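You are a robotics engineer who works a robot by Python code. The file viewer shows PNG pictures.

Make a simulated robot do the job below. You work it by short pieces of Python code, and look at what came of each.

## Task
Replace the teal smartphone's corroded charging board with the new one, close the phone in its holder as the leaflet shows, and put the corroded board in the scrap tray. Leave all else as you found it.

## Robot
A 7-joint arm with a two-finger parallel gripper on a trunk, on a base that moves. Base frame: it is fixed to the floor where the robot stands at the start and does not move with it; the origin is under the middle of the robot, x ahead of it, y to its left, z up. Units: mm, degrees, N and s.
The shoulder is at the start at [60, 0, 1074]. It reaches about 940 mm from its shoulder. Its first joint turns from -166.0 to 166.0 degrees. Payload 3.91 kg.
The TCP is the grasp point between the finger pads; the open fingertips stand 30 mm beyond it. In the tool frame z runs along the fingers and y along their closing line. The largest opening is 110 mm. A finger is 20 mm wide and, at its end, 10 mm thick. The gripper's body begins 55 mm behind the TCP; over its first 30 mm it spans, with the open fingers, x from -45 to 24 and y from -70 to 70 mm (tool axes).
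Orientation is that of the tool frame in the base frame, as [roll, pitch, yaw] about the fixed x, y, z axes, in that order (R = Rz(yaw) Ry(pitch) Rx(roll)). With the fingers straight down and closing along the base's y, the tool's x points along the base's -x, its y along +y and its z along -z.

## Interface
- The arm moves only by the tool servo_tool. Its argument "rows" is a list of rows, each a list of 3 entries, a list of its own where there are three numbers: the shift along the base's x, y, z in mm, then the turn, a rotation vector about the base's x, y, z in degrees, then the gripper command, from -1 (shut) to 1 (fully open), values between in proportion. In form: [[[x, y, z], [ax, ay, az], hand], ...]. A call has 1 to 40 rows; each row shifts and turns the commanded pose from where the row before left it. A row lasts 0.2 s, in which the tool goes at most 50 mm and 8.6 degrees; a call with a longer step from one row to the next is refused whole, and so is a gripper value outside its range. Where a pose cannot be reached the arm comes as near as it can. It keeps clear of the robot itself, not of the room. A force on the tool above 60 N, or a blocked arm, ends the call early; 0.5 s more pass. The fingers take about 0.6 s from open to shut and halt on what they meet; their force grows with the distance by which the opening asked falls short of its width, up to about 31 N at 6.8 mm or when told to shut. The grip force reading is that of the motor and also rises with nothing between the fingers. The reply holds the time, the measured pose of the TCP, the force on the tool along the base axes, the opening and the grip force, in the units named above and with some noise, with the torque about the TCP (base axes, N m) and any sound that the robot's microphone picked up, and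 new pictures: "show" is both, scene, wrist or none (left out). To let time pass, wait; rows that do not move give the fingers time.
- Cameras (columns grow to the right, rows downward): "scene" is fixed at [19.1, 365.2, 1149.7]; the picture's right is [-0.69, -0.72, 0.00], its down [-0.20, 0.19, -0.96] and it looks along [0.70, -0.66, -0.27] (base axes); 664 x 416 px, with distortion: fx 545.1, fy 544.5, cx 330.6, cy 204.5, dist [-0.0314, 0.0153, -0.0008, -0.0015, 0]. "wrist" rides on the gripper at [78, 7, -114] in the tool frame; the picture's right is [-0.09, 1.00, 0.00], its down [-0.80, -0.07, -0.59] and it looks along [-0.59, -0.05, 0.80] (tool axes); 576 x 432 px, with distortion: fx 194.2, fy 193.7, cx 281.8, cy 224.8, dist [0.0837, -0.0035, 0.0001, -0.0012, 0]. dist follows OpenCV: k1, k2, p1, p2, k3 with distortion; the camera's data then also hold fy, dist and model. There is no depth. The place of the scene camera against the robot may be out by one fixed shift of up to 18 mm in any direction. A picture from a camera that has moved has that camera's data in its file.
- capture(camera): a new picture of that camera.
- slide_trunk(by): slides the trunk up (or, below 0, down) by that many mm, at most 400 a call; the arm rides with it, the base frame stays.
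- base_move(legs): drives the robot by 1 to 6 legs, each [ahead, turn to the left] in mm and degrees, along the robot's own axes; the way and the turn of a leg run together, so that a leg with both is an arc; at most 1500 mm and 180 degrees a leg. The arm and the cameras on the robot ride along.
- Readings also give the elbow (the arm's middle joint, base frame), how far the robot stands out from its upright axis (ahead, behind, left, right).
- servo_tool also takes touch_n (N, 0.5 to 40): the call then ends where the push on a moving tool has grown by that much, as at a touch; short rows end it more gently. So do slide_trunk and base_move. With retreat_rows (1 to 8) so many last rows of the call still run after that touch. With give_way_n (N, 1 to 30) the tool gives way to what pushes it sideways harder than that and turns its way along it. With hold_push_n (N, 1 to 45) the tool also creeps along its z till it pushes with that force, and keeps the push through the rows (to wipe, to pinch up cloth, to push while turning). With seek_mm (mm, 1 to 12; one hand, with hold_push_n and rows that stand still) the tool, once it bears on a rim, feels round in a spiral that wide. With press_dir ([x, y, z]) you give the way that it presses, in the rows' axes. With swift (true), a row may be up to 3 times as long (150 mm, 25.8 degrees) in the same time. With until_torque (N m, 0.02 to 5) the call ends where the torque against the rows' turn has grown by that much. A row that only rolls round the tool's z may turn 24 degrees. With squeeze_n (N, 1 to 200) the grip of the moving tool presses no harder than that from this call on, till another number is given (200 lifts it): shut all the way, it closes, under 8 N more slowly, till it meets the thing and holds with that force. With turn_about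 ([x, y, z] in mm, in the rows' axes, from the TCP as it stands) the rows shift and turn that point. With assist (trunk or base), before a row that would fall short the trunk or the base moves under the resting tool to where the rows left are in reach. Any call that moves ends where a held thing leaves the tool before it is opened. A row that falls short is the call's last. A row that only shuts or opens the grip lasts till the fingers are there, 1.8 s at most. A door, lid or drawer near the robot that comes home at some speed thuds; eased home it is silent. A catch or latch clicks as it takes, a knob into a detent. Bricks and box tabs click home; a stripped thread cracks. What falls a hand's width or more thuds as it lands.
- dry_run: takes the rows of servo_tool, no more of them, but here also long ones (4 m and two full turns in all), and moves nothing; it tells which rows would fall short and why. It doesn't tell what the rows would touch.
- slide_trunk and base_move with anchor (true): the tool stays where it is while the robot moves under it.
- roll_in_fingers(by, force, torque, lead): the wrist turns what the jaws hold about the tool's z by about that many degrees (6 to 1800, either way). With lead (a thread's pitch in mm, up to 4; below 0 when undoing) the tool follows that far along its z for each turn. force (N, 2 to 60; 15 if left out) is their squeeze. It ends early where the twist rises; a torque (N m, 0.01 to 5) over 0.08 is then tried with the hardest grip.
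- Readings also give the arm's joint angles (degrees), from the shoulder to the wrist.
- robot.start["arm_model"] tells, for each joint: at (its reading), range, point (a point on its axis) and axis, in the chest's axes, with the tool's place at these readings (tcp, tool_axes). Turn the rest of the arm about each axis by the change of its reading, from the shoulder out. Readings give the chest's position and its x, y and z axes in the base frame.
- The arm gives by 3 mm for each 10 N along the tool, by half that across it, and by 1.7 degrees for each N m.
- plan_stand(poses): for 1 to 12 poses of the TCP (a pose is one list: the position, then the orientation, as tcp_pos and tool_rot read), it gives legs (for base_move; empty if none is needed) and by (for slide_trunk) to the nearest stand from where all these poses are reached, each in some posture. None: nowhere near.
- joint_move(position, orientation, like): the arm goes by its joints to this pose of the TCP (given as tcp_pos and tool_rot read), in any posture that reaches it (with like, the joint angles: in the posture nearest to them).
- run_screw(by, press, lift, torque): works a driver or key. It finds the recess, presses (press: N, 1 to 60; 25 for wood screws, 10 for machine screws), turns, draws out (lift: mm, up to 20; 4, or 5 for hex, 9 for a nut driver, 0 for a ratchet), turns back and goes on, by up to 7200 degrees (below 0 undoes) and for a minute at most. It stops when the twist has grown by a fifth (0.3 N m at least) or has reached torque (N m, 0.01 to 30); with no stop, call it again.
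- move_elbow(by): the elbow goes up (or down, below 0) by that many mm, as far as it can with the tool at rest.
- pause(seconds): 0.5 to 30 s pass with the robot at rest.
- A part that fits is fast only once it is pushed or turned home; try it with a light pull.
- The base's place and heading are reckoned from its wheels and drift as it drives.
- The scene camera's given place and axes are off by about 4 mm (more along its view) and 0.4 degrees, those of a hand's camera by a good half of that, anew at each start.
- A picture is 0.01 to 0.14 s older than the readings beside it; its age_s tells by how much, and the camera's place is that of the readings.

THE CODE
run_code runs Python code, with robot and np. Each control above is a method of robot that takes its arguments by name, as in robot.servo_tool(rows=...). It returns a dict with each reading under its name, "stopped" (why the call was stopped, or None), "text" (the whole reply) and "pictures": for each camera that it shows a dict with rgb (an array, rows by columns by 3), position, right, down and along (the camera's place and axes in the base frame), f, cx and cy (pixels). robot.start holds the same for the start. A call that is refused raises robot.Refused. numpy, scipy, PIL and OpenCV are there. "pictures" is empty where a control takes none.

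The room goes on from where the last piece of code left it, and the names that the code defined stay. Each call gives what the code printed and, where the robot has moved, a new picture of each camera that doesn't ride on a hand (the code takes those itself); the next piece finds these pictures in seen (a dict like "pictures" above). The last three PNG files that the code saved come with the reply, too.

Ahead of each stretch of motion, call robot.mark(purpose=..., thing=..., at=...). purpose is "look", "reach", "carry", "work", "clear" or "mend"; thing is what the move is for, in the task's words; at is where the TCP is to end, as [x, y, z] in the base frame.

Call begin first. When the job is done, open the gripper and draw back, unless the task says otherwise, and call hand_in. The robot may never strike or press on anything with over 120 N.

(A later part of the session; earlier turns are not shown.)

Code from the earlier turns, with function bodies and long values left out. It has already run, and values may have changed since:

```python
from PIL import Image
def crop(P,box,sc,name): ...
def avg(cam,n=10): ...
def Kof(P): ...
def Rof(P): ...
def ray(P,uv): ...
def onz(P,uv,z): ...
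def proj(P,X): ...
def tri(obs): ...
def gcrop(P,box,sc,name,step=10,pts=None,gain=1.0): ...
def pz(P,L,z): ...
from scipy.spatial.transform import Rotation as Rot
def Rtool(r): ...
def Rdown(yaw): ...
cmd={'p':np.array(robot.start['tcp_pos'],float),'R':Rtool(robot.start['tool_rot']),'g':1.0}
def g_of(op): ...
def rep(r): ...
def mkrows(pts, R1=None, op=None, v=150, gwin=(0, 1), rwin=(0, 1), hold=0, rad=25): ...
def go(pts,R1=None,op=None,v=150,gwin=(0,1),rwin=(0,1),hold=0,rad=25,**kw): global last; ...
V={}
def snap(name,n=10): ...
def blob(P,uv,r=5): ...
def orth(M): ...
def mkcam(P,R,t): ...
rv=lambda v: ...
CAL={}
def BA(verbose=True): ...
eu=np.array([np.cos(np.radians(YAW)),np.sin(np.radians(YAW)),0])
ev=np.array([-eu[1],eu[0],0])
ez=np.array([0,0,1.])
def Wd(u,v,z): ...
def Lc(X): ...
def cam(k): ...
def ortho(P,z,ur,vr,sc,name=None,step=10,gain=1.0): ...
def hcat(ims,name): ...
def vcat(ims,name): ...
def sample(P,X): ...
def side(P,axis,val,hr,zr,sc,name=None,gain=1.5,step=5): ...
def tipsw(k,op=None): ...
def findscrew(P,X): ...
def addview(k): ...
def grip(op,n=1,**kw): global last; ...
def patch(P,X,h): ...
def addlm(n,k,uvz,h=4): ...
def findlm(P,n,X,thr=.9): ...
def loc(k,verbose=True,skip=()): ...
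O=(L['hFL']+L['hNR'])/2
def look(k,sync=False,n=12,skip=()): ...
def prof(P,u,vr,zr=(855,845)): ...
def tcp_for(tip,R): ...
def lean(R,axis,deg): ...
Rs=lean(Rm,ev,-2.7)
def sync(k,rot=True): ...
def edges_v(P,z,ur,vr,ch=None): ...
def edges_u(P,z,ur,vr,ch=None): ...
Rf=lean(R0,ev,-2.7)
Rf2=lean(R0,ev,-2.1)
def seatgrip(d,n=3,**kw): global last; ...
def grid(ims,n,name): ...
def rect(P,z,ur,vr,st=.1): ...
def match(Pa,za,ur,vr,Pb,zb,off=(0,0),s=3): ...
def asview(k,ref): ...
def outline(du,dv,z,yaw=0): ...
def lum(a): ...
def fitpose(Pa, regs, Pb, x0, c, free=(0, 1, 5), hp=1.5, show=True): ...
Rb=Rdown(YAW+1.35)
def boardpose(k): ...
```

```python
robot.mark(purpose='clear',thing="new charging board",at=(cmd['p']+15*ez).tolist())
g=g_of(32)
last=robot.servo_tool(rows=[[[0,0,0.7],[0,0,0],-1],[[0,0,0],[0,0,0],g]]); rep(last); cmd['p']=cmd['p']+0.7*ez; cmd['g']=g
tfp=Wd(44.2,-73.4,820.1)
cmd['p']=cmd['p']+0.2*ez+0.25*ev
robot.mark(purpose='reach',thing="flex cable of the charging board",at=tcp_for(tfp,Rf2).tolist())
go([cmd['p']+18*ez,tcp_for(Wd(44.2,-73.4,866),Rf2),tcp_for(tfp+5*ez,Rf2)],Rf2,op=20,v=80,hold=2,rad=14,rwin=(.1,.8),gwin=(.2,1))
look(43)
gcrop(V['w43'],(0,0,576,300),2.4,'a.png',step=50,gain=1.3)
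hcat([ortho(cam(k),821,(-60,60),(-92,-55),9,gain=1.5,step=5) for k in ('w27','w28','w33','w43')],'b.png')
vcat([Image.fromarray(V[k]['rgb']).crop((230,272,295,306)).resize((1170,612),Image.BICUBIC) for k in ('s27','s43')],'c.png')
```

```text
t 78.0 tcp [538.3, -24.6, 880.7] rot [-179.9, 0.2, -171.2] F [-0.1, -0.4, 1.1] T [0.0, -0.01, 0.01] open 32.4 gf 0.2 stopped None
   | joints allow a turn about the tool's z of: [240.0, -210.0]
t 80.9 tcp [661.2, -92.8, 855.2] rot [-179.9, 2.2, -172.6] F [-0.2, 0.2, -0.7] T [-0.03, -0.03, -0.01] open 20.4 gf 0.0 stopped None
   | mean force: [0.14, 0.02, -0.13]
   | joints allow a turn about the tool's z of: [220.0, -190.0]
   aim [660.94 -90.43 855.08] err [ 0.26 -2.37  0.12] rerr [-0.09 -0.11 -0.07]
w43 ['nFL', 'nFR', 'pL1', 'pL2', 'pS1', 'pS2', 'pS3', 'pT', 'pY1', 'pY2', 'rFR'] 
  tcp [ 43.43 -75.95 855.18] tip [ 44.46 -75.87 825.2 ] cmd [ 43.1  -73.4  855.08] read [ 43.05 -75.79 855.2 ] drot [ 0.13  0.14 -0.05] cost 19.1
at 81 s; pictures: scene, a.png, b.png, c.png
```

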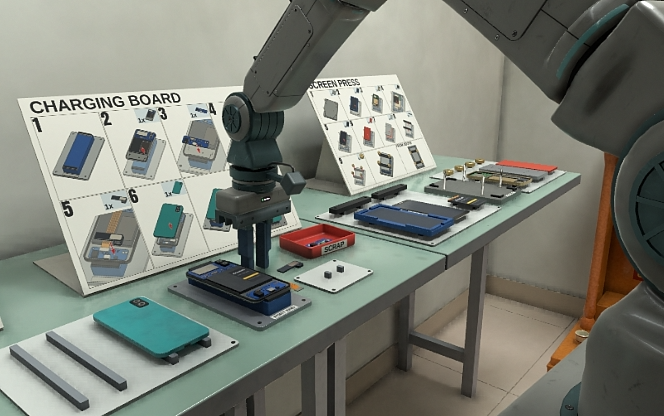

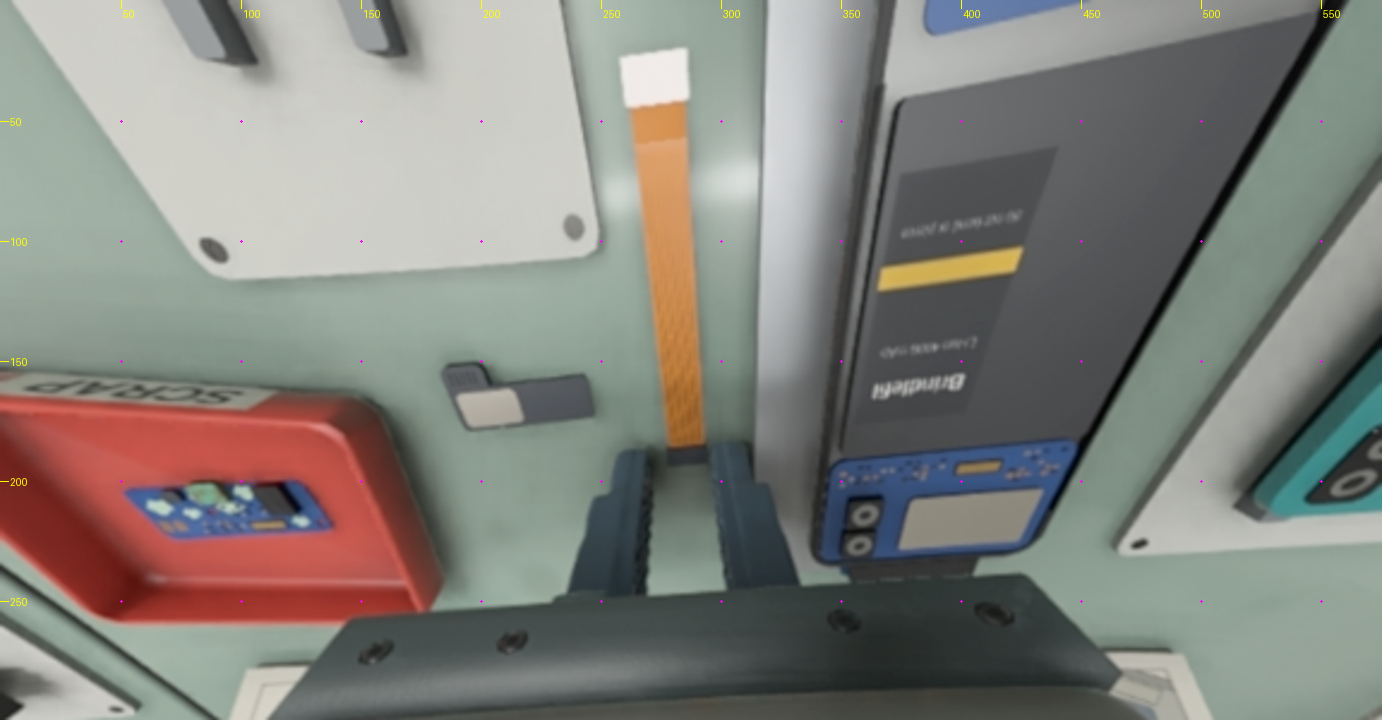

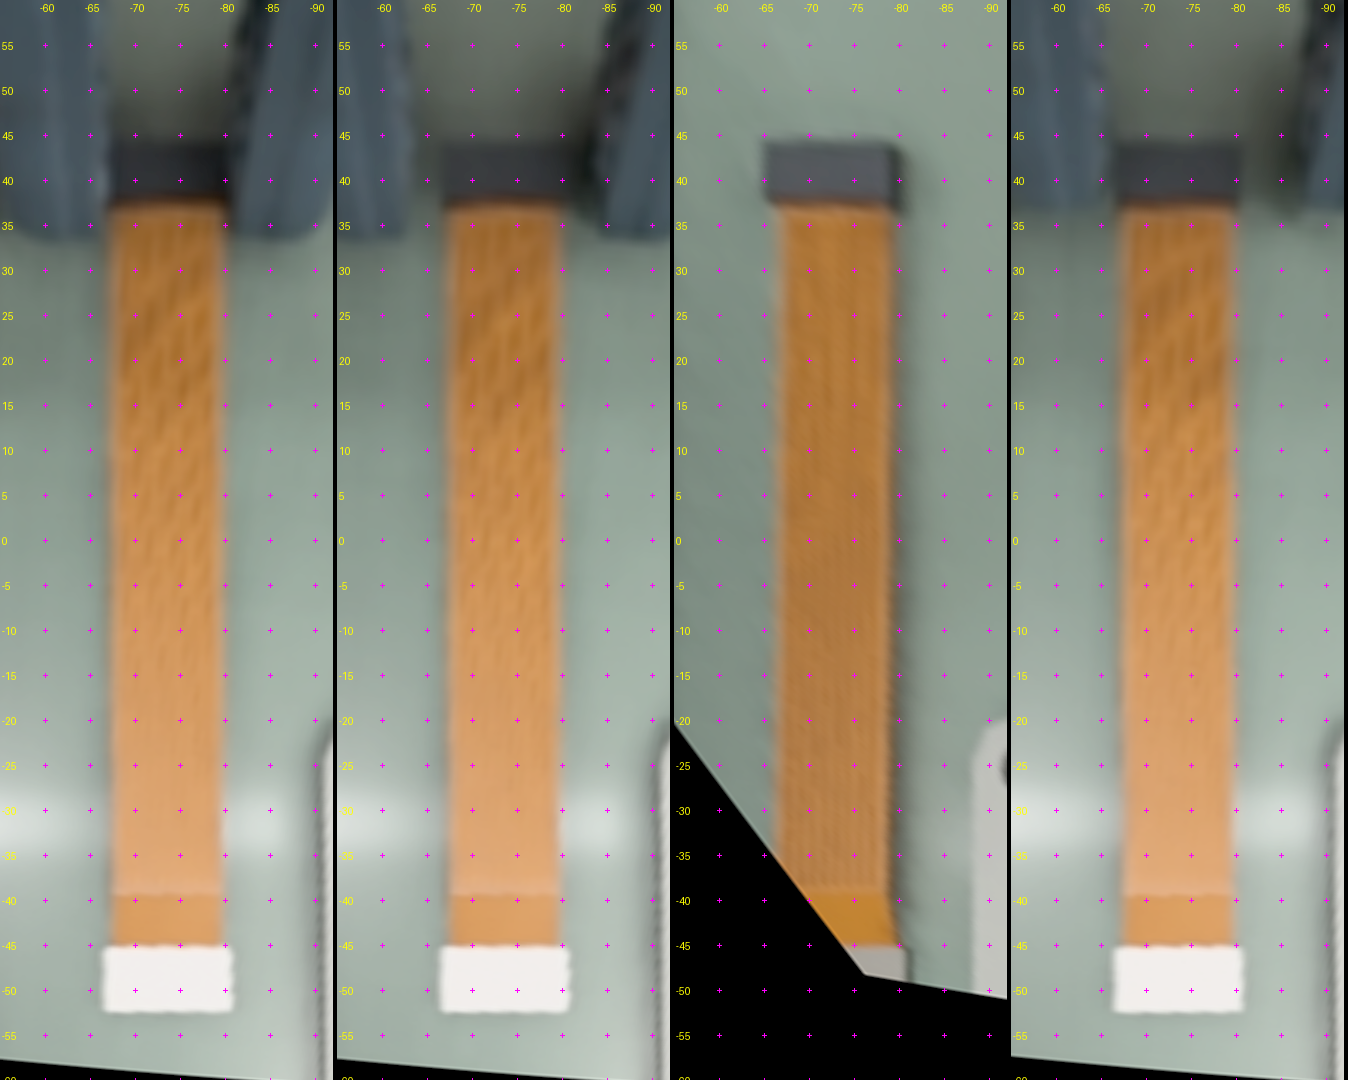

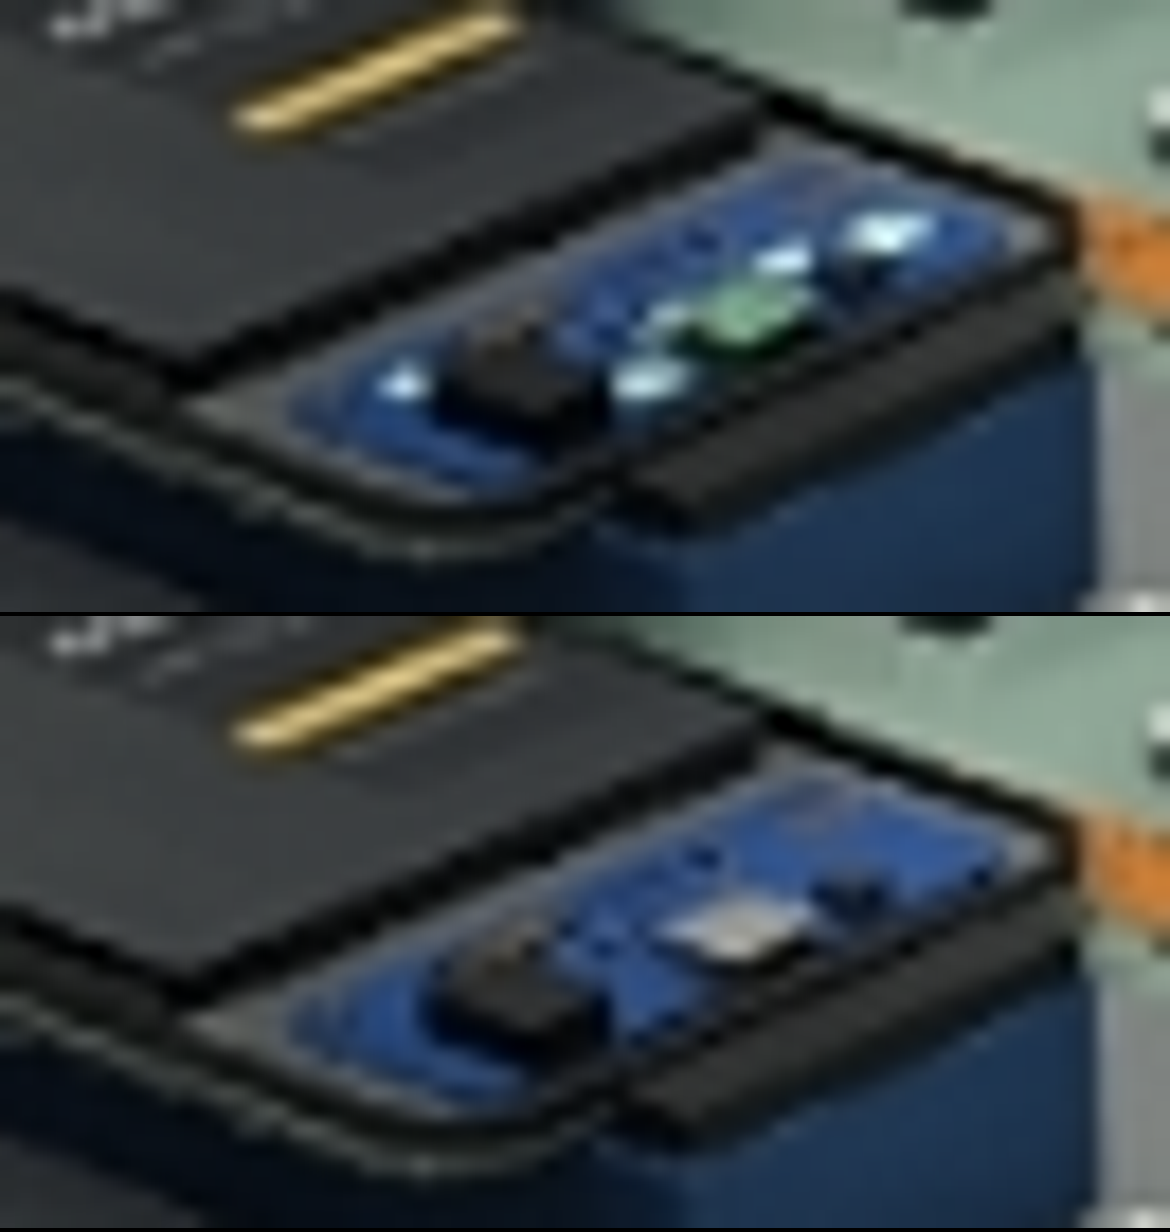

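```python
cmd['p']=cmd['p']-2.0*ev
go([tcp_for(tfp+3*ez,Rf2),tcp_for(tfp+0.0*ez,Rf2)],v=6,hold=3,rad=1)
look(44)
```

```text
t 82.6 tcp [658.7, -90.0, 850.0] rot [-179.9, 2.2, -172.6] F [-0.3, -0.5, 0.3] T [-0.03, -0.01, -0.02] open 20.4 gf 0.0 stopped None
   | mean force: [-0.15, 0.07, -0.08]
   | joints allow a turn about the tool's z of: [220.0, -190.0]
   aim [660.94 -90.43 850.08] err [-2.24  0.43 -0.08] rerr [-0.09 -0.11 -0.07]
w44 ['nFL', 'nFR', 'pL1', 'pL2', 'pS1', 'pS2', 'pS3', 'pT', 'pY1', 'pY2', 'rFR'] 
  tcp [ 43.39 -73.31 850.08] tip [ 44.44 -73.24 820.1 ] cmd [ 43.1  -73.4  850.08] read [ 40.93 -72.68 850.  ] drot [ 0.12  0.11 -0.05] cost 17.4
at 83 s; pictures: scene
```

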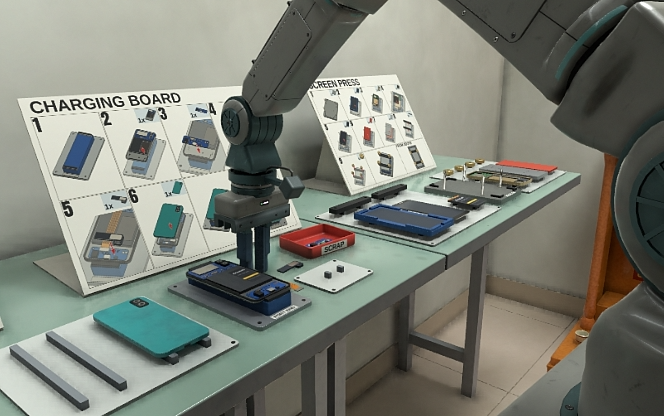

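```python
grip(0,3); look(45)
tfi=Wd(41.65,7.9,850.35)
if 12.5<last['opening']<14.5:
    robot.mark(purpose='carry',thing="flex cable of the charging board",at=tcp_for(tfi,Rf).tolist())
    go([cmd['p']+45*ez,tcp_for(tfi+15*ez,Rf),tcp_for(tfi+3.5*ez,Rf)],Rf,v=60,hold=3,rad=12)
    look(46)
    dzf=Lc(CAL['T']['w46'][1])[2]-880.35
    hcat([ortho(cam('w25'),850.3,(-65,60),(-35,35),8,gain=1.4,step=5),ortho(cam('w46'),850.3+dzf,(-65,60),(-35,35),8,gain=1.4,step=5)],'b.png')
    vcat([side(cam(k),'v',14.2,(-70,60),(842,866),10,gain=1.4,step=2) for k in ('s25','s26','s46')],'c.png')
```

```text
t 83.6 tcp [658.8, -90.0, 850.0] rot [-179.9, 2.2, -172.6] F [-0.2, 0.1, 0.2] T [0.01, -0.01, -0.01] open 13.5 gf 31.3 stopped None
   | mean force: [0.12, -0.36, 0.01]
   | joints allow a turn about the tool's z of: [220.0, -190.0]
w45 ['nFL', 'nFR', 'pL1', 'pL2', 'pS1', 'pS2', 'pS3', 'pT', 'pY1', 'pY2', 'rFR'] 
  tcp [ 43.47 -73.28 850.02] tip [ 44.51 -73.21 820.04] cmd [ 43.1  -73.4  850.08] read [ 41.03 -72.7  850.  ] drot [ 0.12  0.13 -0.05] cost 18.0
t 86.5 tcp [647.3, -8.7, 884.4] rot [179.8, 2.5, -172.7] F [0.3, 0.1, 0.0] T [-0.03, -0.03, -0.03] open 13.5 gf 31.4 stopped None
   | mean force: [-0.13, -0.26, 0.28]
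   | joints allow a turn about the tool's z of: [220.0, -200.0]
   aim [647.54 -10.19 883.82] err [-0.24  1.49  0.58] rerr [ 0.17  0.22 -0.16]
w46 ['nFL', 'pL1', 'pT', 'pY1', 'pY2', 'rFR'] 
  tcp [ 41.56   9.96 884.26] tip [ 42.95  10.07 854.29] cmd [ 40.24   7.9  883.82] read [ 40.2    9.41 884.4 ] drot [ 0.21  0.07 -0.06] cost 5.3
at 87 s; pictures: scene, b.png, c.png
```

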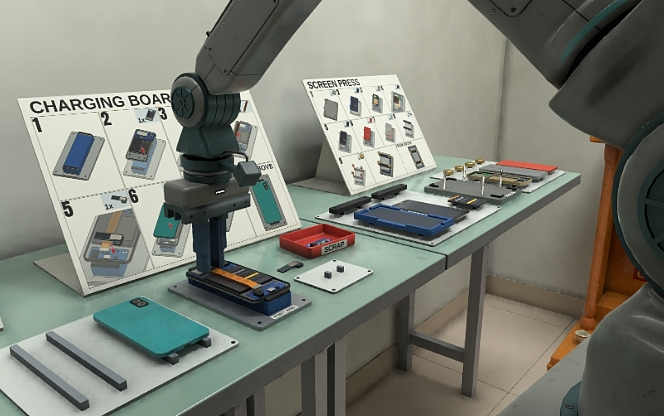

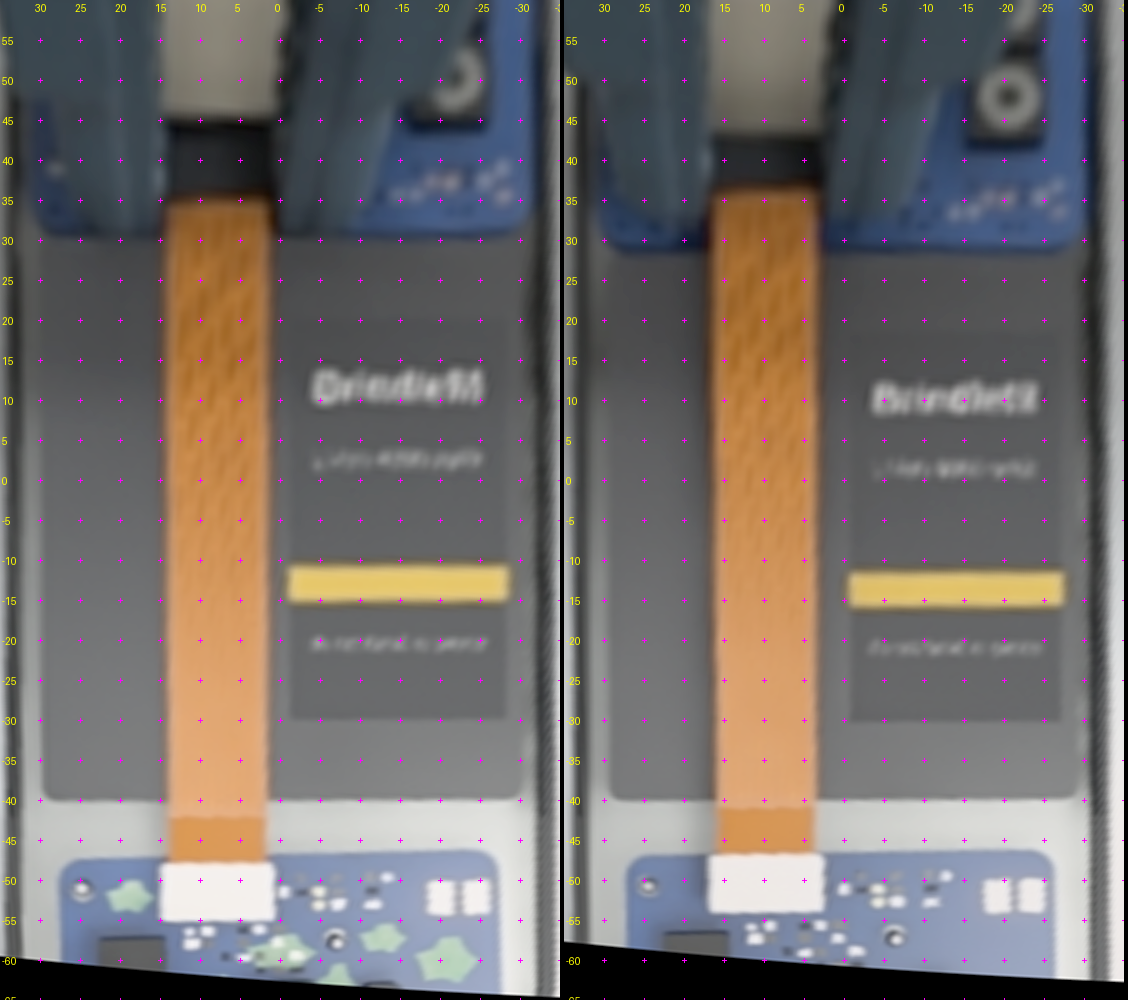

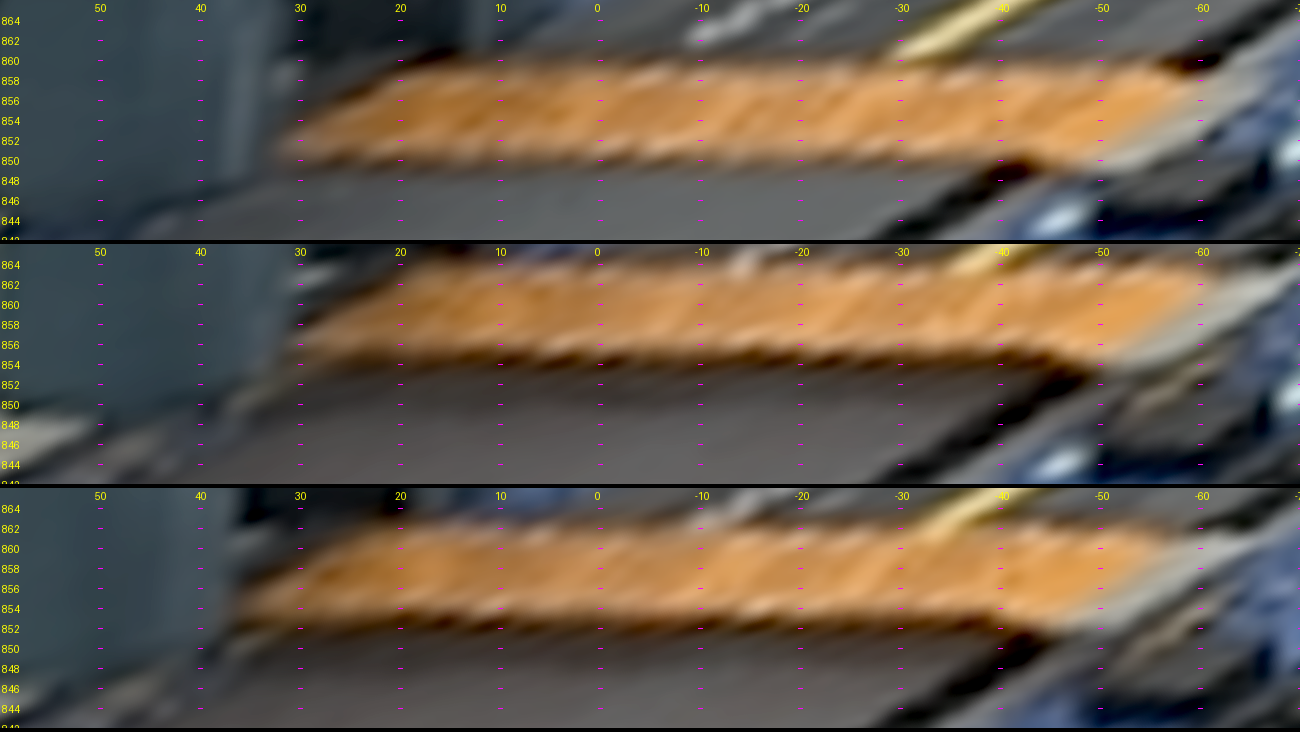

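```python
def flexpose(k):
    dz=CAL['T']['w%d'%k][1][2]-880.33; P=cam('w%d'%k); Q=cam('w25')
    def ctr(P,dz):
        e=edges_v(P,849.6+dz,(-53,-49),(-3,19),[1,0,0]); a=max(e,key=lambda q:q[1])[0]; b=min(e,key=lambda q:q[1])[0]; vn=(a+b)/2
        e=edges_u(P,849.6+dz,(-57,-44),(vn-4,vn+4),[.3,.6,.1]); un=max(e,key=lambda q:q[1])[0]
        e=edges_v(P,850.9+dz,(12,28),(-3,19),[.3,.6,.1]); vf=(max(e,key=lambda q:q[1])[0]+min(e,key=lambda q:q[1])[0])/2
        return np.array([un,vn,vf,b-a])
    d=ctr(P,dz)-ctr(Q,0); print('flex du %.2f dv near %.2f dv far %.2f dwidth %.2f dz %.2f'%(*d,dz)); return d
flexpose(46)
cmd['p']=cmd['p']+1.0*eu+1.7*ev
go(tcp_for(tfi+1.3*ez,Rf),v=4,hold=3)
look(47); flexpose(47)
```

```text
flex du 1.00 dv near 1.85 dv far 2.05 dwidth 0.30 dz 3.93
t 88.0 tcp [647.4, -10.4, 881.5] rot [179.8, 2.5, -172.7] F [-0.6, 0.3, -1.0] T [0.01, 0.02, -0.02] open 13.5 gf 31.0 stopped None
   | mean force: [-0.29, -0.09, 0.08]
   | joints allow a turn about the tool's z of: [220.0, -200.0]
   aim [647.54 -10.19 881.62] err [-0.14 -0.21 -0.12] rerr [ 0.17  0.22 -0.16]
w47 ['nFL', 'pT', 'pY1', 'pY2', 'rFR'] 
  tcp [ 40.31   7.87 881.87] tip [ 41.71   7.98 851.9 ] cmd [ 40.24   7.9  881.62] read [ 40.08   7.71 881.5 ] drot [ 0.21  0.06 -0.05] cost 3.0
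flex du -0.20 dv near -0.20 dv far -0.05 dwidth 0.20 dz 1.54
at 88 s; pictures: scene
```

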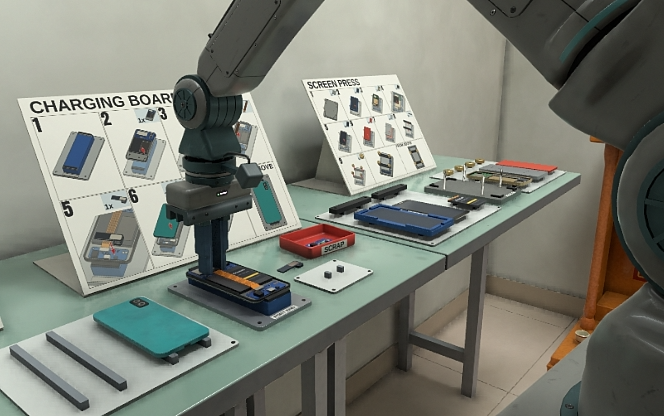

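```python
robot.mark(purpose='work',thing="flex cable of the charging board",at=tcp_for(tfi,Rf).tolist())
go(cmd['p']-2.6*ez+0.1*eu+0.1*ev,v=4,hold=3)
look(48); flexpose(48)
vcat([side(cam(k),'v',14.2,(-70,60),(842,866),10,gain=1.4,step=2) for k in ('s25','s48')],'c.png')
```

```text
t 89.5 tcp [645.6, -10.5, 881.9] rot [179.8, 2.7, -172.5] F [-0.4, -0.3, 2.3] T [0.0, -0.05, 0.04] open 13.5 gf 31.0 stopped None
   | mean force: [-0.05, -0.13, 1.55]
   | joints allow a turn about the tool's z of: [220.0, -200.0]
   aim [647.62 -10.08 879.02] err [-2.02 -0.42  2.88] rerr [0.2  0.03 0.04]
w48 ['nFL', 'pT', 'pY1', 'pY2', 'rFR'] 
  tcp [ 40.4    7.86 880.39] tip [ 41.83   7.96 850.42] cmd [ 40.34   8.   879.02] read [ 38.28   7.84 881.9 ] drot [ 0.21 -0.   -0.07] cost 3.7
flex du 0.00 dv near -0.20 dv far -0.05 dwidth 0.20 dz 0.06
at 90 s; pictures: scene, c.png
```

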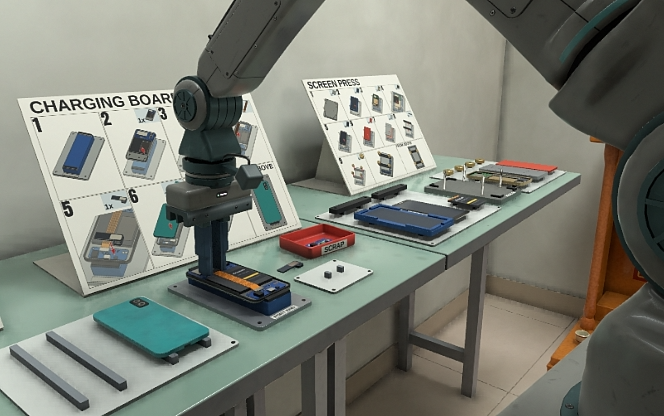

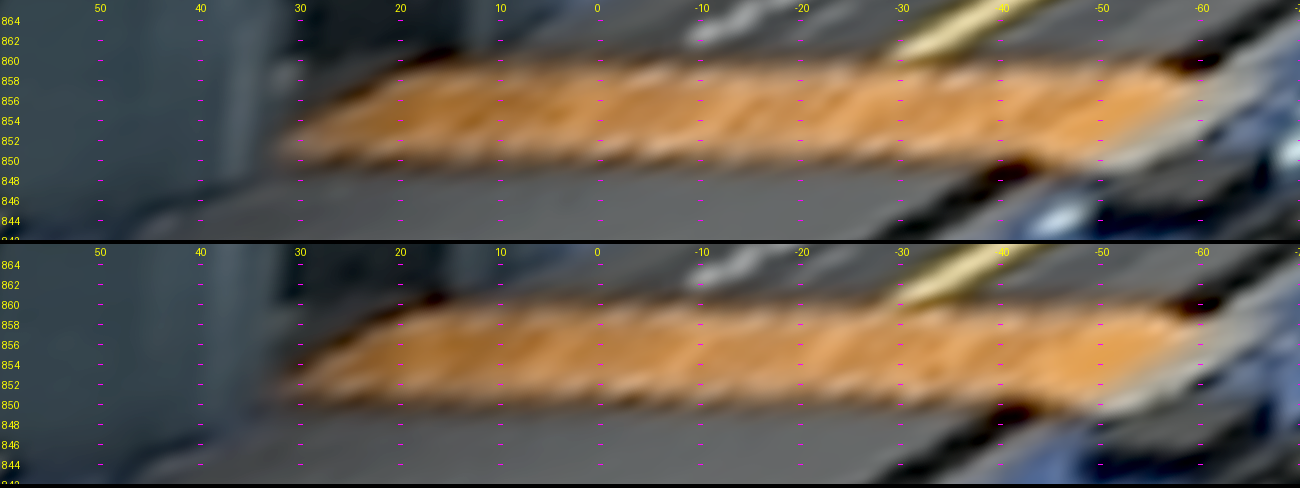

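```python
g=g_of(18)
last=robot.servo_tool(rows=[[[0,0,0.8],[0,0,0],-1],[[0,0,0],[0,0,0],g],[[0,0,1.8],[0,0,0],g],[[0,0,2.2],[0,0,0],g],[[0,0,0.7],[0,0,0],g],[[0,0,0],[0,0,0],g],[[0,0,0],[0,0,0],-1]]); rep(last)
cmd['p']=cmd['p']+5.5*ez; cmd['g']=-1
look(49)
hcat([ortho(cam(k),850.3,(-65,60),(-35,35),8,gain=1.4,step=5) for k in ('w25','w49')],'b.png')
vcat([side(cam(k),'v',14.2,(-70,60),(842,866),10,gain=1.4,step=2) for k in ('s25','s49')],'c.png')
```

```text
t 91.2 tcp [645.6, -11.3, 884.6] rot [179.9, 2.7, -172.5] F [0.6, -0.8, -0.7] T [0.01, 0.0, 0.05] open 0.0 gf 23.7 stopped None
   | mean force: [-0.03, -0.04, -0.2]
   | joints allow a turn about the tool's z of: [220.0, -200.0]
   | heard: snap
w49 ['nFL', 'pL1', 'pL2', 'pS1', 'pT', 'pY1', 'pY2', 'rFR'] 
  tcp [ 39.72   6.88 884.48] tip [ 41.1    7.02 854.51] cmd [ 40.34   8.   884.52] read [ 38.17   7.05 884.6 ] drot [ 0.25  0.1  -0.05] cost 7.6
at 91 s; pictures: scene, b.png, c.png
```

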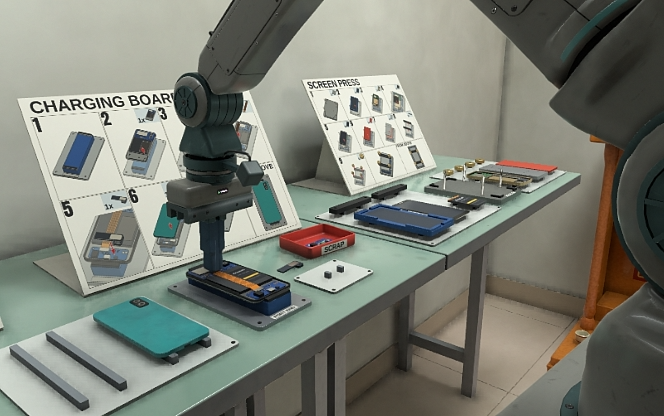

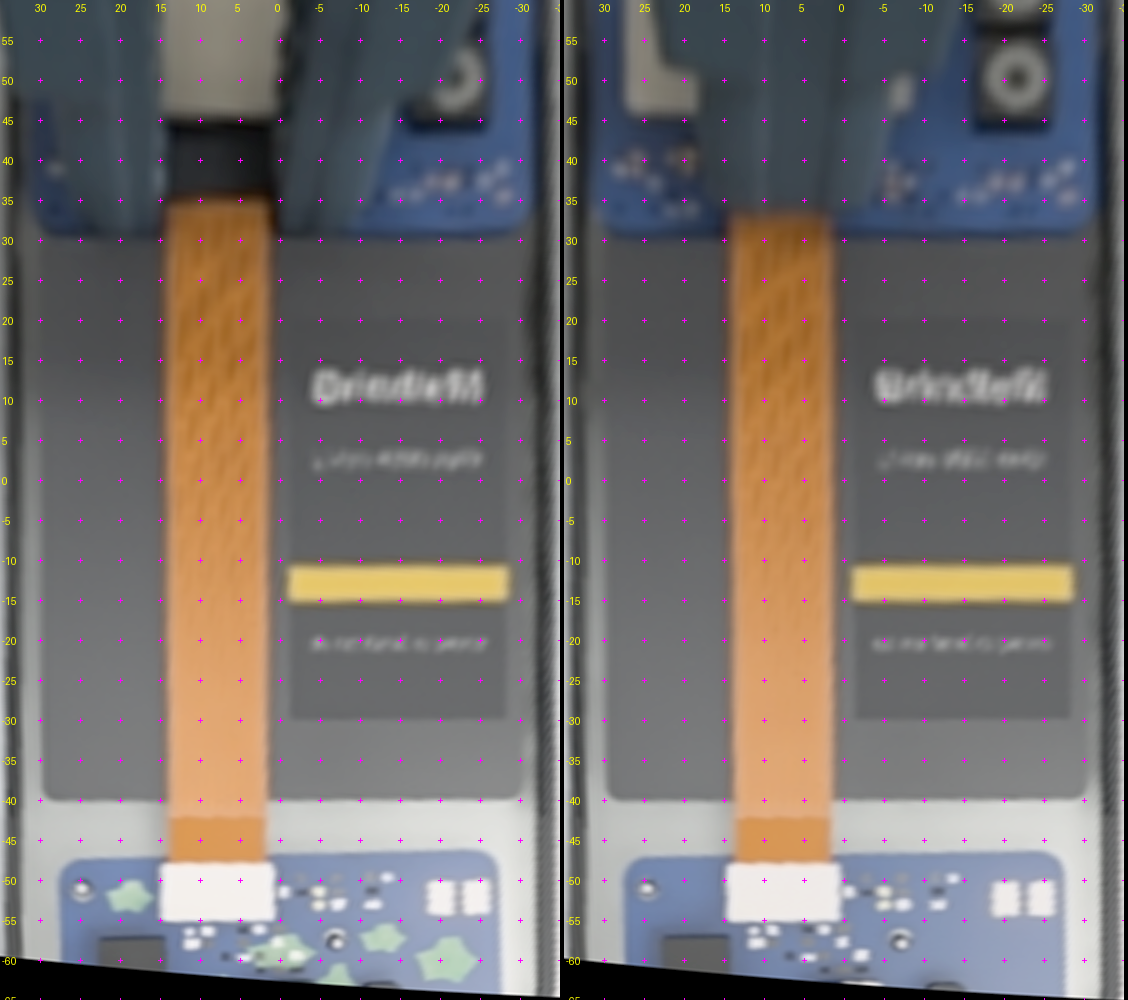

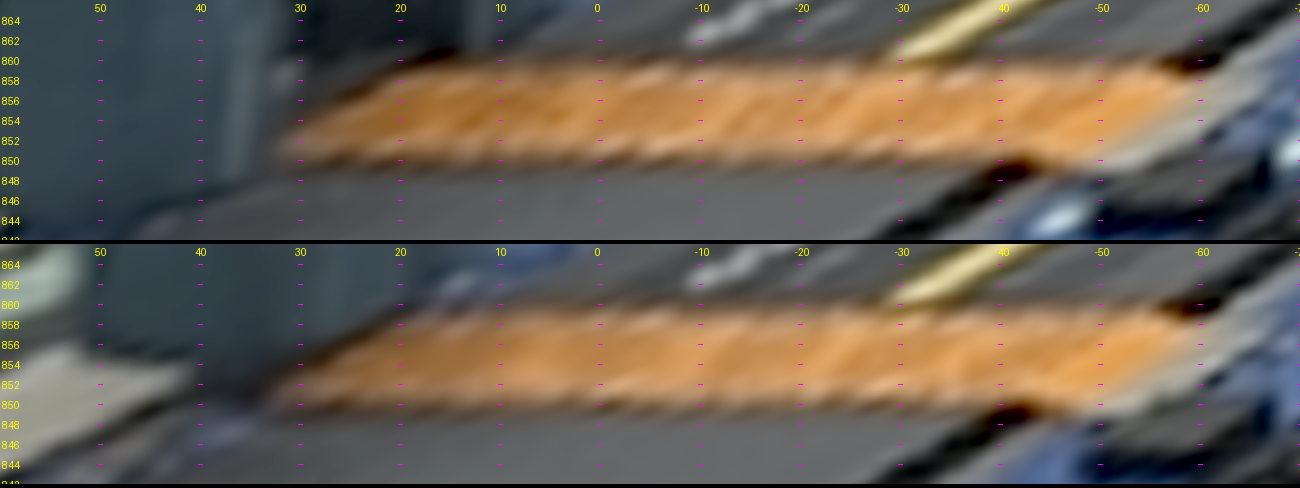

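```python
def ribz(k):
    out=[]
    for ur in ((0,15),(-38,-22)):
        zs=np.arange(846,864,.05);us=np.arange(*ur,.5);Z,U=np.meshgrid(zs,us,indexing='ij')
        a=sample(cam(k),O+Z[...,None]*ez+14.2*ev+U[...,None]*eu).astype(float).mean(1); w=(a[:,0]-a[:,2]).clip(0); out.append((w*zs).sum()/w.sum())
    return np.array(out)
for k in ('s23','s25','s47','s48','s49'): print(k,ribz(k))
cmd['p']=cmd['p']-0.6*ev-0.3*eu
go(tcp_for(Wd(42,7.8,849.3),Rf),v=5,hold=3)
look(50); print(ribz('s50'))
```

```text
s23 [854.58 855.47]
s25 [854.72 855.46]
s47 [856.26 857.07]
s48 [854.99 855.75]
s49 [854.44 855.46]
t 93.1 tcp [647.2, -11.9, 882.8] rot [-180.0, 2.6, -172.7] F [-2.0, -0.9, 6.6] T [-0.03, 0.07, 0.0] open 0.0 gf 23.4 stopped None
   | mean force: [-1.95, -1.52, 7.02]
   | joints allow a turn about the tool's z of: [220.0, -200.0]
   aim [647.9  -10.24 879.27] err [-0.7  -1.66  3.53] rerr [-0.01  0.1  -0.17]
w50 ['nFL', 'pL1', 'pL2', 'pS1', 'pT', 'pY1', 'pY2', 'rFR'] 
  tcp [ 40.01   7.23 882.44] tip [ 41.37   7.31 852.47] cmd [ 40.59   7.8  879.27] read [ 39.68   6.25 882.8 ] drot [ 0.14  0.13 -0.09] cost 9.0
[854.43 855.46]
at 93 s; pictures: scene
```

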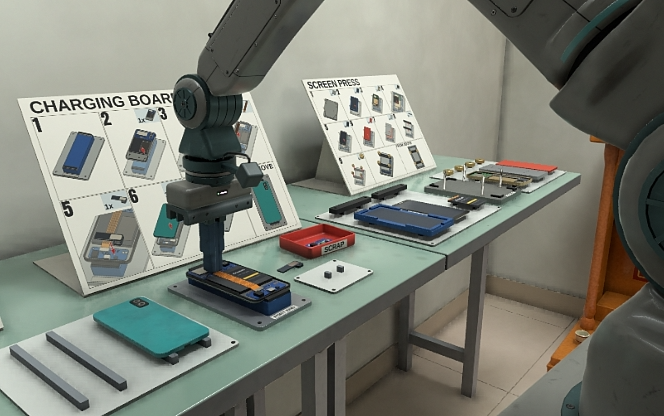

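```python
def steps(lst,**kw):
    # lst: (shift, opening or None)
    global last
    rows=[]
    for d,op in lst:
        if op is not None: cmd['g']=g_of(op)
        d=np.array(d,float)*np.ones(3); rows.append([d.tolist(),[0,0,0],cmd['g']]); cmd['p']=cmd['p']+d
    last=robot.servo_tool(rows=rows,**kw); rep(last); return last
steps([(2.5*ez,None),(2.2*ez+0.3*ev,None),(0,None),(0,19),(-1.4*ez,None),(-1.4*ez,None),(-1.2*ez,None),(0,None),(0,None)])
look(51)
tip=Lc(CAL['T']['w51'][1]+CAL['T']['w51'][0]@[0,0,30])
if tip[2]<850.9 and abs(tip[1]-7.9)<.9:
    grip(0,3); look(52)
```

```text
t 95.2 tcp [646.2, -10.8, 880.4] rot [179.9, 2.6, -172.7] F [0.5, -0.1, 0.9] T [-0.04, -0.02, -0.03] open 19.1 gf 0.6 stopped None
   | mean force: [0.08, 0.44, 1.17]
   | joints allow a turn about the tool's z of: [220.0, -200.0]
w51 ['nFL', 'pT', 'pY1', 'pY2', 'rFR'] 
  tcp [ 40.63   8.79 880.45] tip [ 42.01   8.87 850.48] cmd [ 40.59   8.1  879.97] read [ 38.83   7.47 880.4 ] drot [ 0.15  0.07 -0.05] cost 5.0
at 95 s; pictures: scene
```

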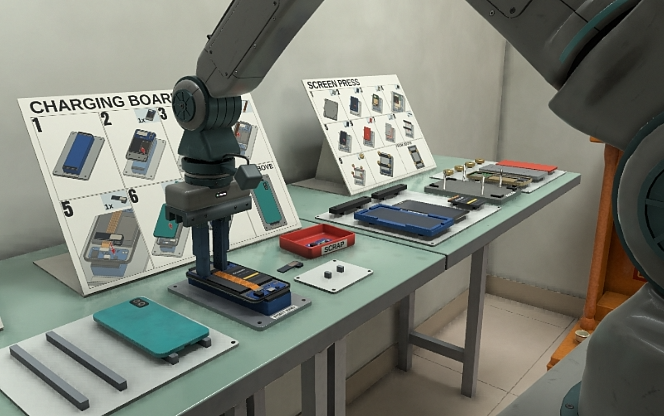

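```python
steps([(-0.6*ev,None),(0,None),(0,0),(0,None),(0.7*ez,None),(0.7*ez,None),(0,None),(0,None),(0,None),(0,None)])
look(52); print(ribz('s52'))
```

```text
t 97.5 tcp [647.3, -9.7, 879.9] rot [-179.9, 2.7, -172.8] F [-1.0, -0.5, -2.7] T [0.0, -0.04, 0.01] open 13.1 gf 31.0 stopped None
   | mean force: [-0.29, -0.43, -1.65]
   | joints allow a turn about the tool's z of: [220.0, -200.0]
w52 ['nFL', 'pT', 'pY1', 'pY2', 'rFR'] 
  tcp [ 40.71   7.98 880.53] tip [ 42.1    8.03 850.56] cmd [ 40.59   7.5  881.37] read [ 40.07   8.42 879.9 ] drot [ 0.1   0.05 -0.06] cost 3.4
[854.53 855.45]
at 98 s; pictures: scene
```

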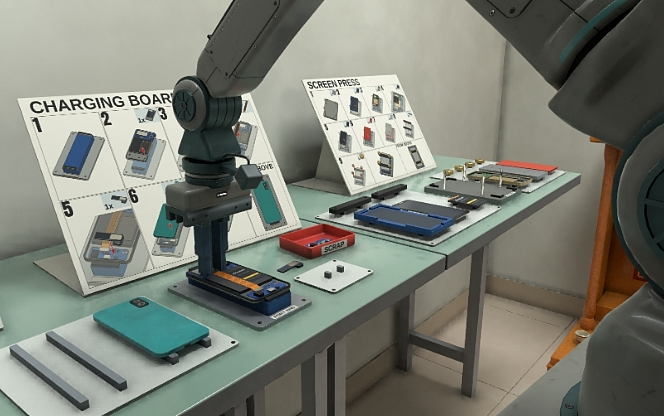

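```python
grid([ortho(cam(k),823,(-2,32),(-152,-96),11,gain=1.3,step=5) for k in ('w21','w22','w23','w33','w43','s43')],2,'a.png')
for k in ('w21','w23','w33','w43','s43'): print(k,Lc(cam(k)['position']))
```

```text
w21 [ 11.97 -58.49 965.46]
w23 [-41.46  10.84 996.21]
w33 [ -41.07 -215.15  969.99]
w43 [-37.6  -71.13 966.4 ]
s43 [-536.8   460.53 1148.67]
at 98 s; pictures: a.png
```

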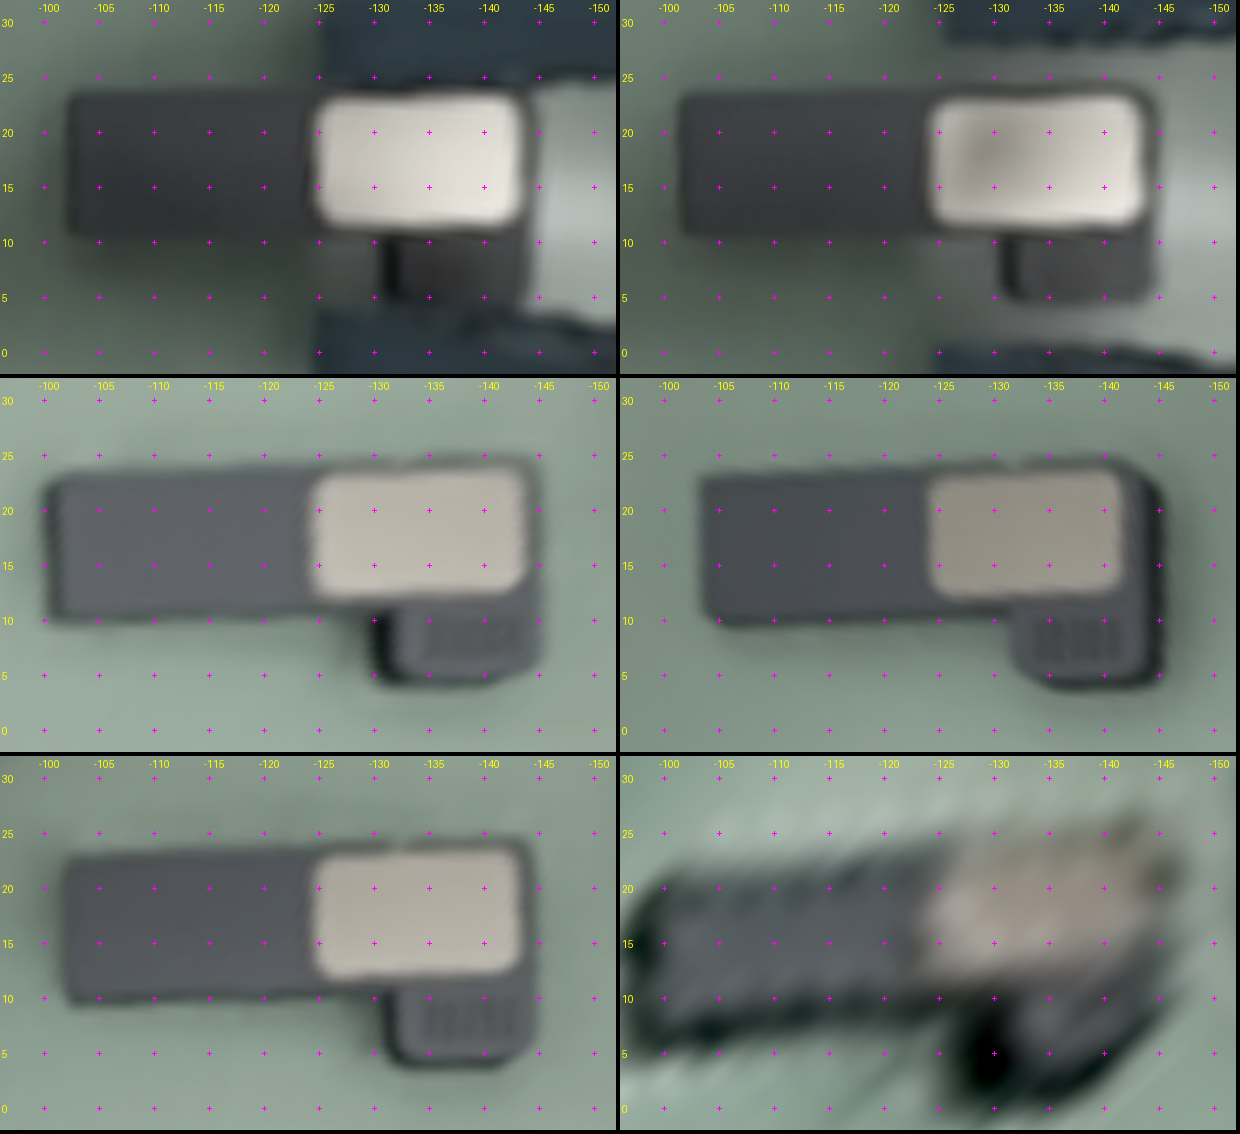

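```python
robot.mark(purpose='clear',thing="flex cable of the charging board",at=(cmd['p']+15*ez).tolist())
steps([(-0.7*ez,None),(0,19)])
cmd['p']=cmd['p']+0.3*ev
cmd['R']=Rot.from_rotvec([.12,.05,-.06],degrees=True)*Rf
Rs2=lean(lean(Rs,eu,-3.6),ez,0.3)
tsg=Wd(14.3,-135.3,821.85)
robot.mark(purpose='reach',thing="speaker over the charging board",at=tcp_for(tsg,Rs2).tolist())
go([cmd['p']+18*ez,tcp_for(Wd(14.3,-135.3,862),Rs2),tcp_for(tsg+5*ez,Rs2)],Rs2,op=26,v=80,hold=3,rwin=(.06,.86),gwin=(.2,1),rad=22)
look(53)
ortho(cam('w53'),823,(-10,40),(-160,-90),12,'a.png',gain=1.3,step=5)
```

```text
t 98.2 tcp [647.6, -9.5, 880.0] rot [-179.9, 2.7, -172.8] F [-0.4, -0.2, -0.2] T [0.0, -0.01, 0.01] open 18.9 gf 0.1 stopped None
   | joints allow a turn about the tool's z of: [220.0, -200.0]
t 102.9 tcp [639.0, -154.6, 856.8] rot [177.6, 3.8, 97.9] F [0.1, 0.7, 0.6] T [-0.05, 0.01, -0.01] open 26.4 gf 0.0 stopped None
   | mean force: [0.01, -0.36, -0.03]
   | joints allow a turn about the tool's z of: [140.0, -280.0]
   aim [ 638.78 -153.87  856.76] err [ 0.22 -0.73  0.04] rerr [-0.24  0.27  0.11]
w53 ['hNR', 'nFL', 'nNL', 'nNR'] 
  tcp [  13.6  -133.88  858.05] tip [  15.14 -135.78  828.15] cmd [  12.88 -133.43  856.76] read [  13.   -134.17  856.8 ] drot [-0.03 -0.22  0.22] cost 5.3
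at 103 s; pictures: scene, a.png
```

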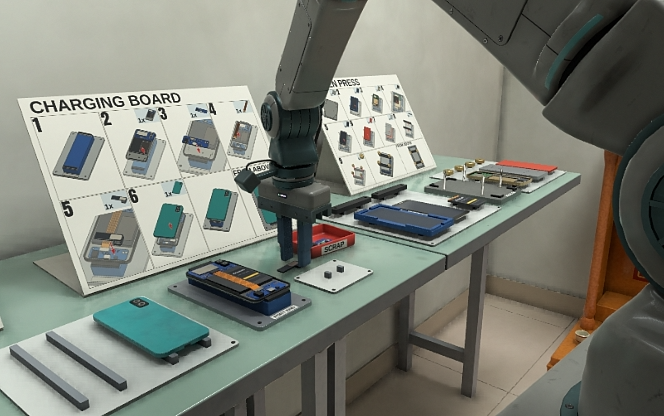

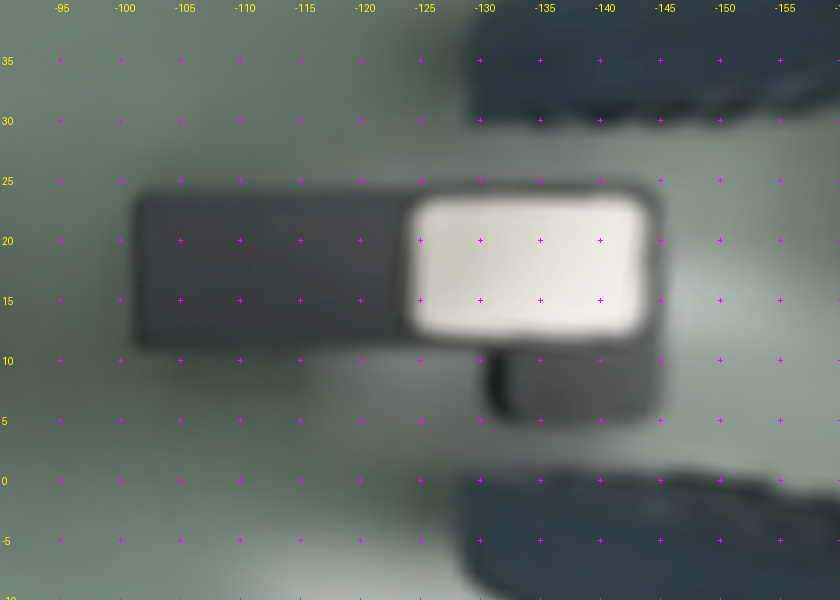

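```python
cmd['p']=cmd['p']+0.8*ez+0.2*eu-0.2*ev
go(tcp_for(tsg+0.15*eu,Rs2),v=6,hold=3)
look(54)
```

```text
t 104.6 tcp [637.9, -154.1, 851.5] rot [177.6, 3.8, 97.9] F [0.3, 0.2, -0.3] T [-0.02, 0.01, 0.02] open 26.4 gf 0.1 stopped None
   | mean force: [0.1, -0.44, -0.06]
   | joints allow a turn about the tool's z of: [140.0, -280.0]
   aim [ 638.93 -153.85  851.76] err [-1.03 -0.25 -0.26] rerr [-0.24  0.27  0.11]
w54 ['hNR', 'nFL', 'nNL', 'nNR'] 
  tcp [  12.61 -133.3   852.52] tip [  14.19 -135.18  822.62] cmd [  13.03 -133.43  851.76] read [  11.97 -133.54  851.5 ] drot [ 0.01 -0.28  0.19] cost 4.5
at 105 s; pictures: scene
```

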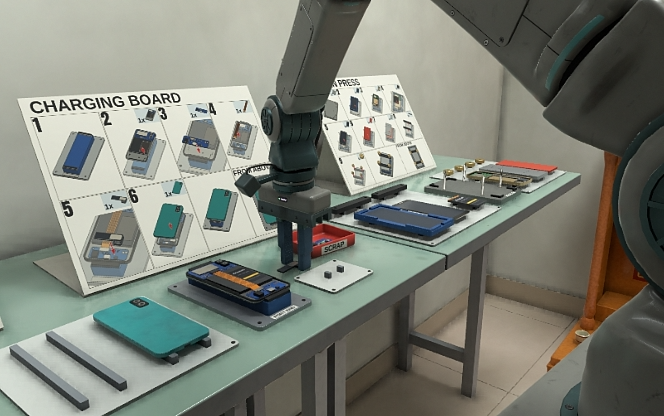

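```python
def tipof(k): R,p=CAL['T']['w%d'%k]; return Lc(p+R@[0,0,30])
steps([(-0.7*ez,None),(0,None),(0,None)])
look(55)
if tipof(55)[2]<822.15:
    grip(0,3); look(56)
    vcat([ortho(P,852,(-75,-42),(-40,20),14,gain=1.6,step=5) for P in (cam('w16'),asview('w56','w16'))],'a.png')
```

```text
t 105.3 tcp [637.9, -154.1, 851.3] rot [177.6, 3.8, 97.9] F [-0.6, -0.3, 1.8] T [0.01, 0.06, 0.02] open 26.3 gf 0.0 stopped None
   | mean force: [0.12, 0.09, 2.14]
   | joints allow a turn about the tool's z of: [140.0, -280.0]
w55 ['hNR', 'nFL', 'nNL', 'nNR'] 
  tcp [  12.64 -133.28  852.35] tip [  14.18 -135.16  822.45] cmd [  13.03 -133.43  851.06] read [  11.97 -133.54  851.3 ] drot [ 0.01 -0.22  0.2 ] cost 4.3
at 105 s; pictures: scene
```

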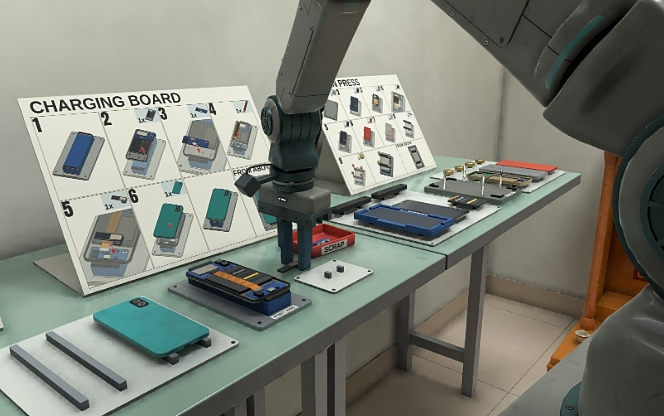

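```python
grip(0,3); look(56)
vcat([ortho(P,852,(-75,-42),(-40,20),14,gain=1.6,step=5) for P in (cam('w16'),asview('w56','w16'))],'a.png')
```

```text
t 106.3 tcp [637.7, -154.2, 851.6] rot [177.7, 3.7, 98.0] F [-0.8, -1.1, 2.9] T [0.01, 0.08, 0.02] open 19.1 gf 31.3 stopped None
   | mean force: [-0.23, -0.08, 2.7]
   | joints allow a turn about the tool's z of: [140.0, -280.0]
w56 ['hNR', 'nFL', 'nNL', 'nNR'] 
  tcp [  11.85 -133.6   852.35] tip [  13.38 -135.48  822.44] cmd [  13.03 -133.43  851.06] read [  11.76 -133.61  851.6 ] drot [ 0.   -0.2   0.18] cost 5.1
at 106 s; pictures: scene, a.png
```

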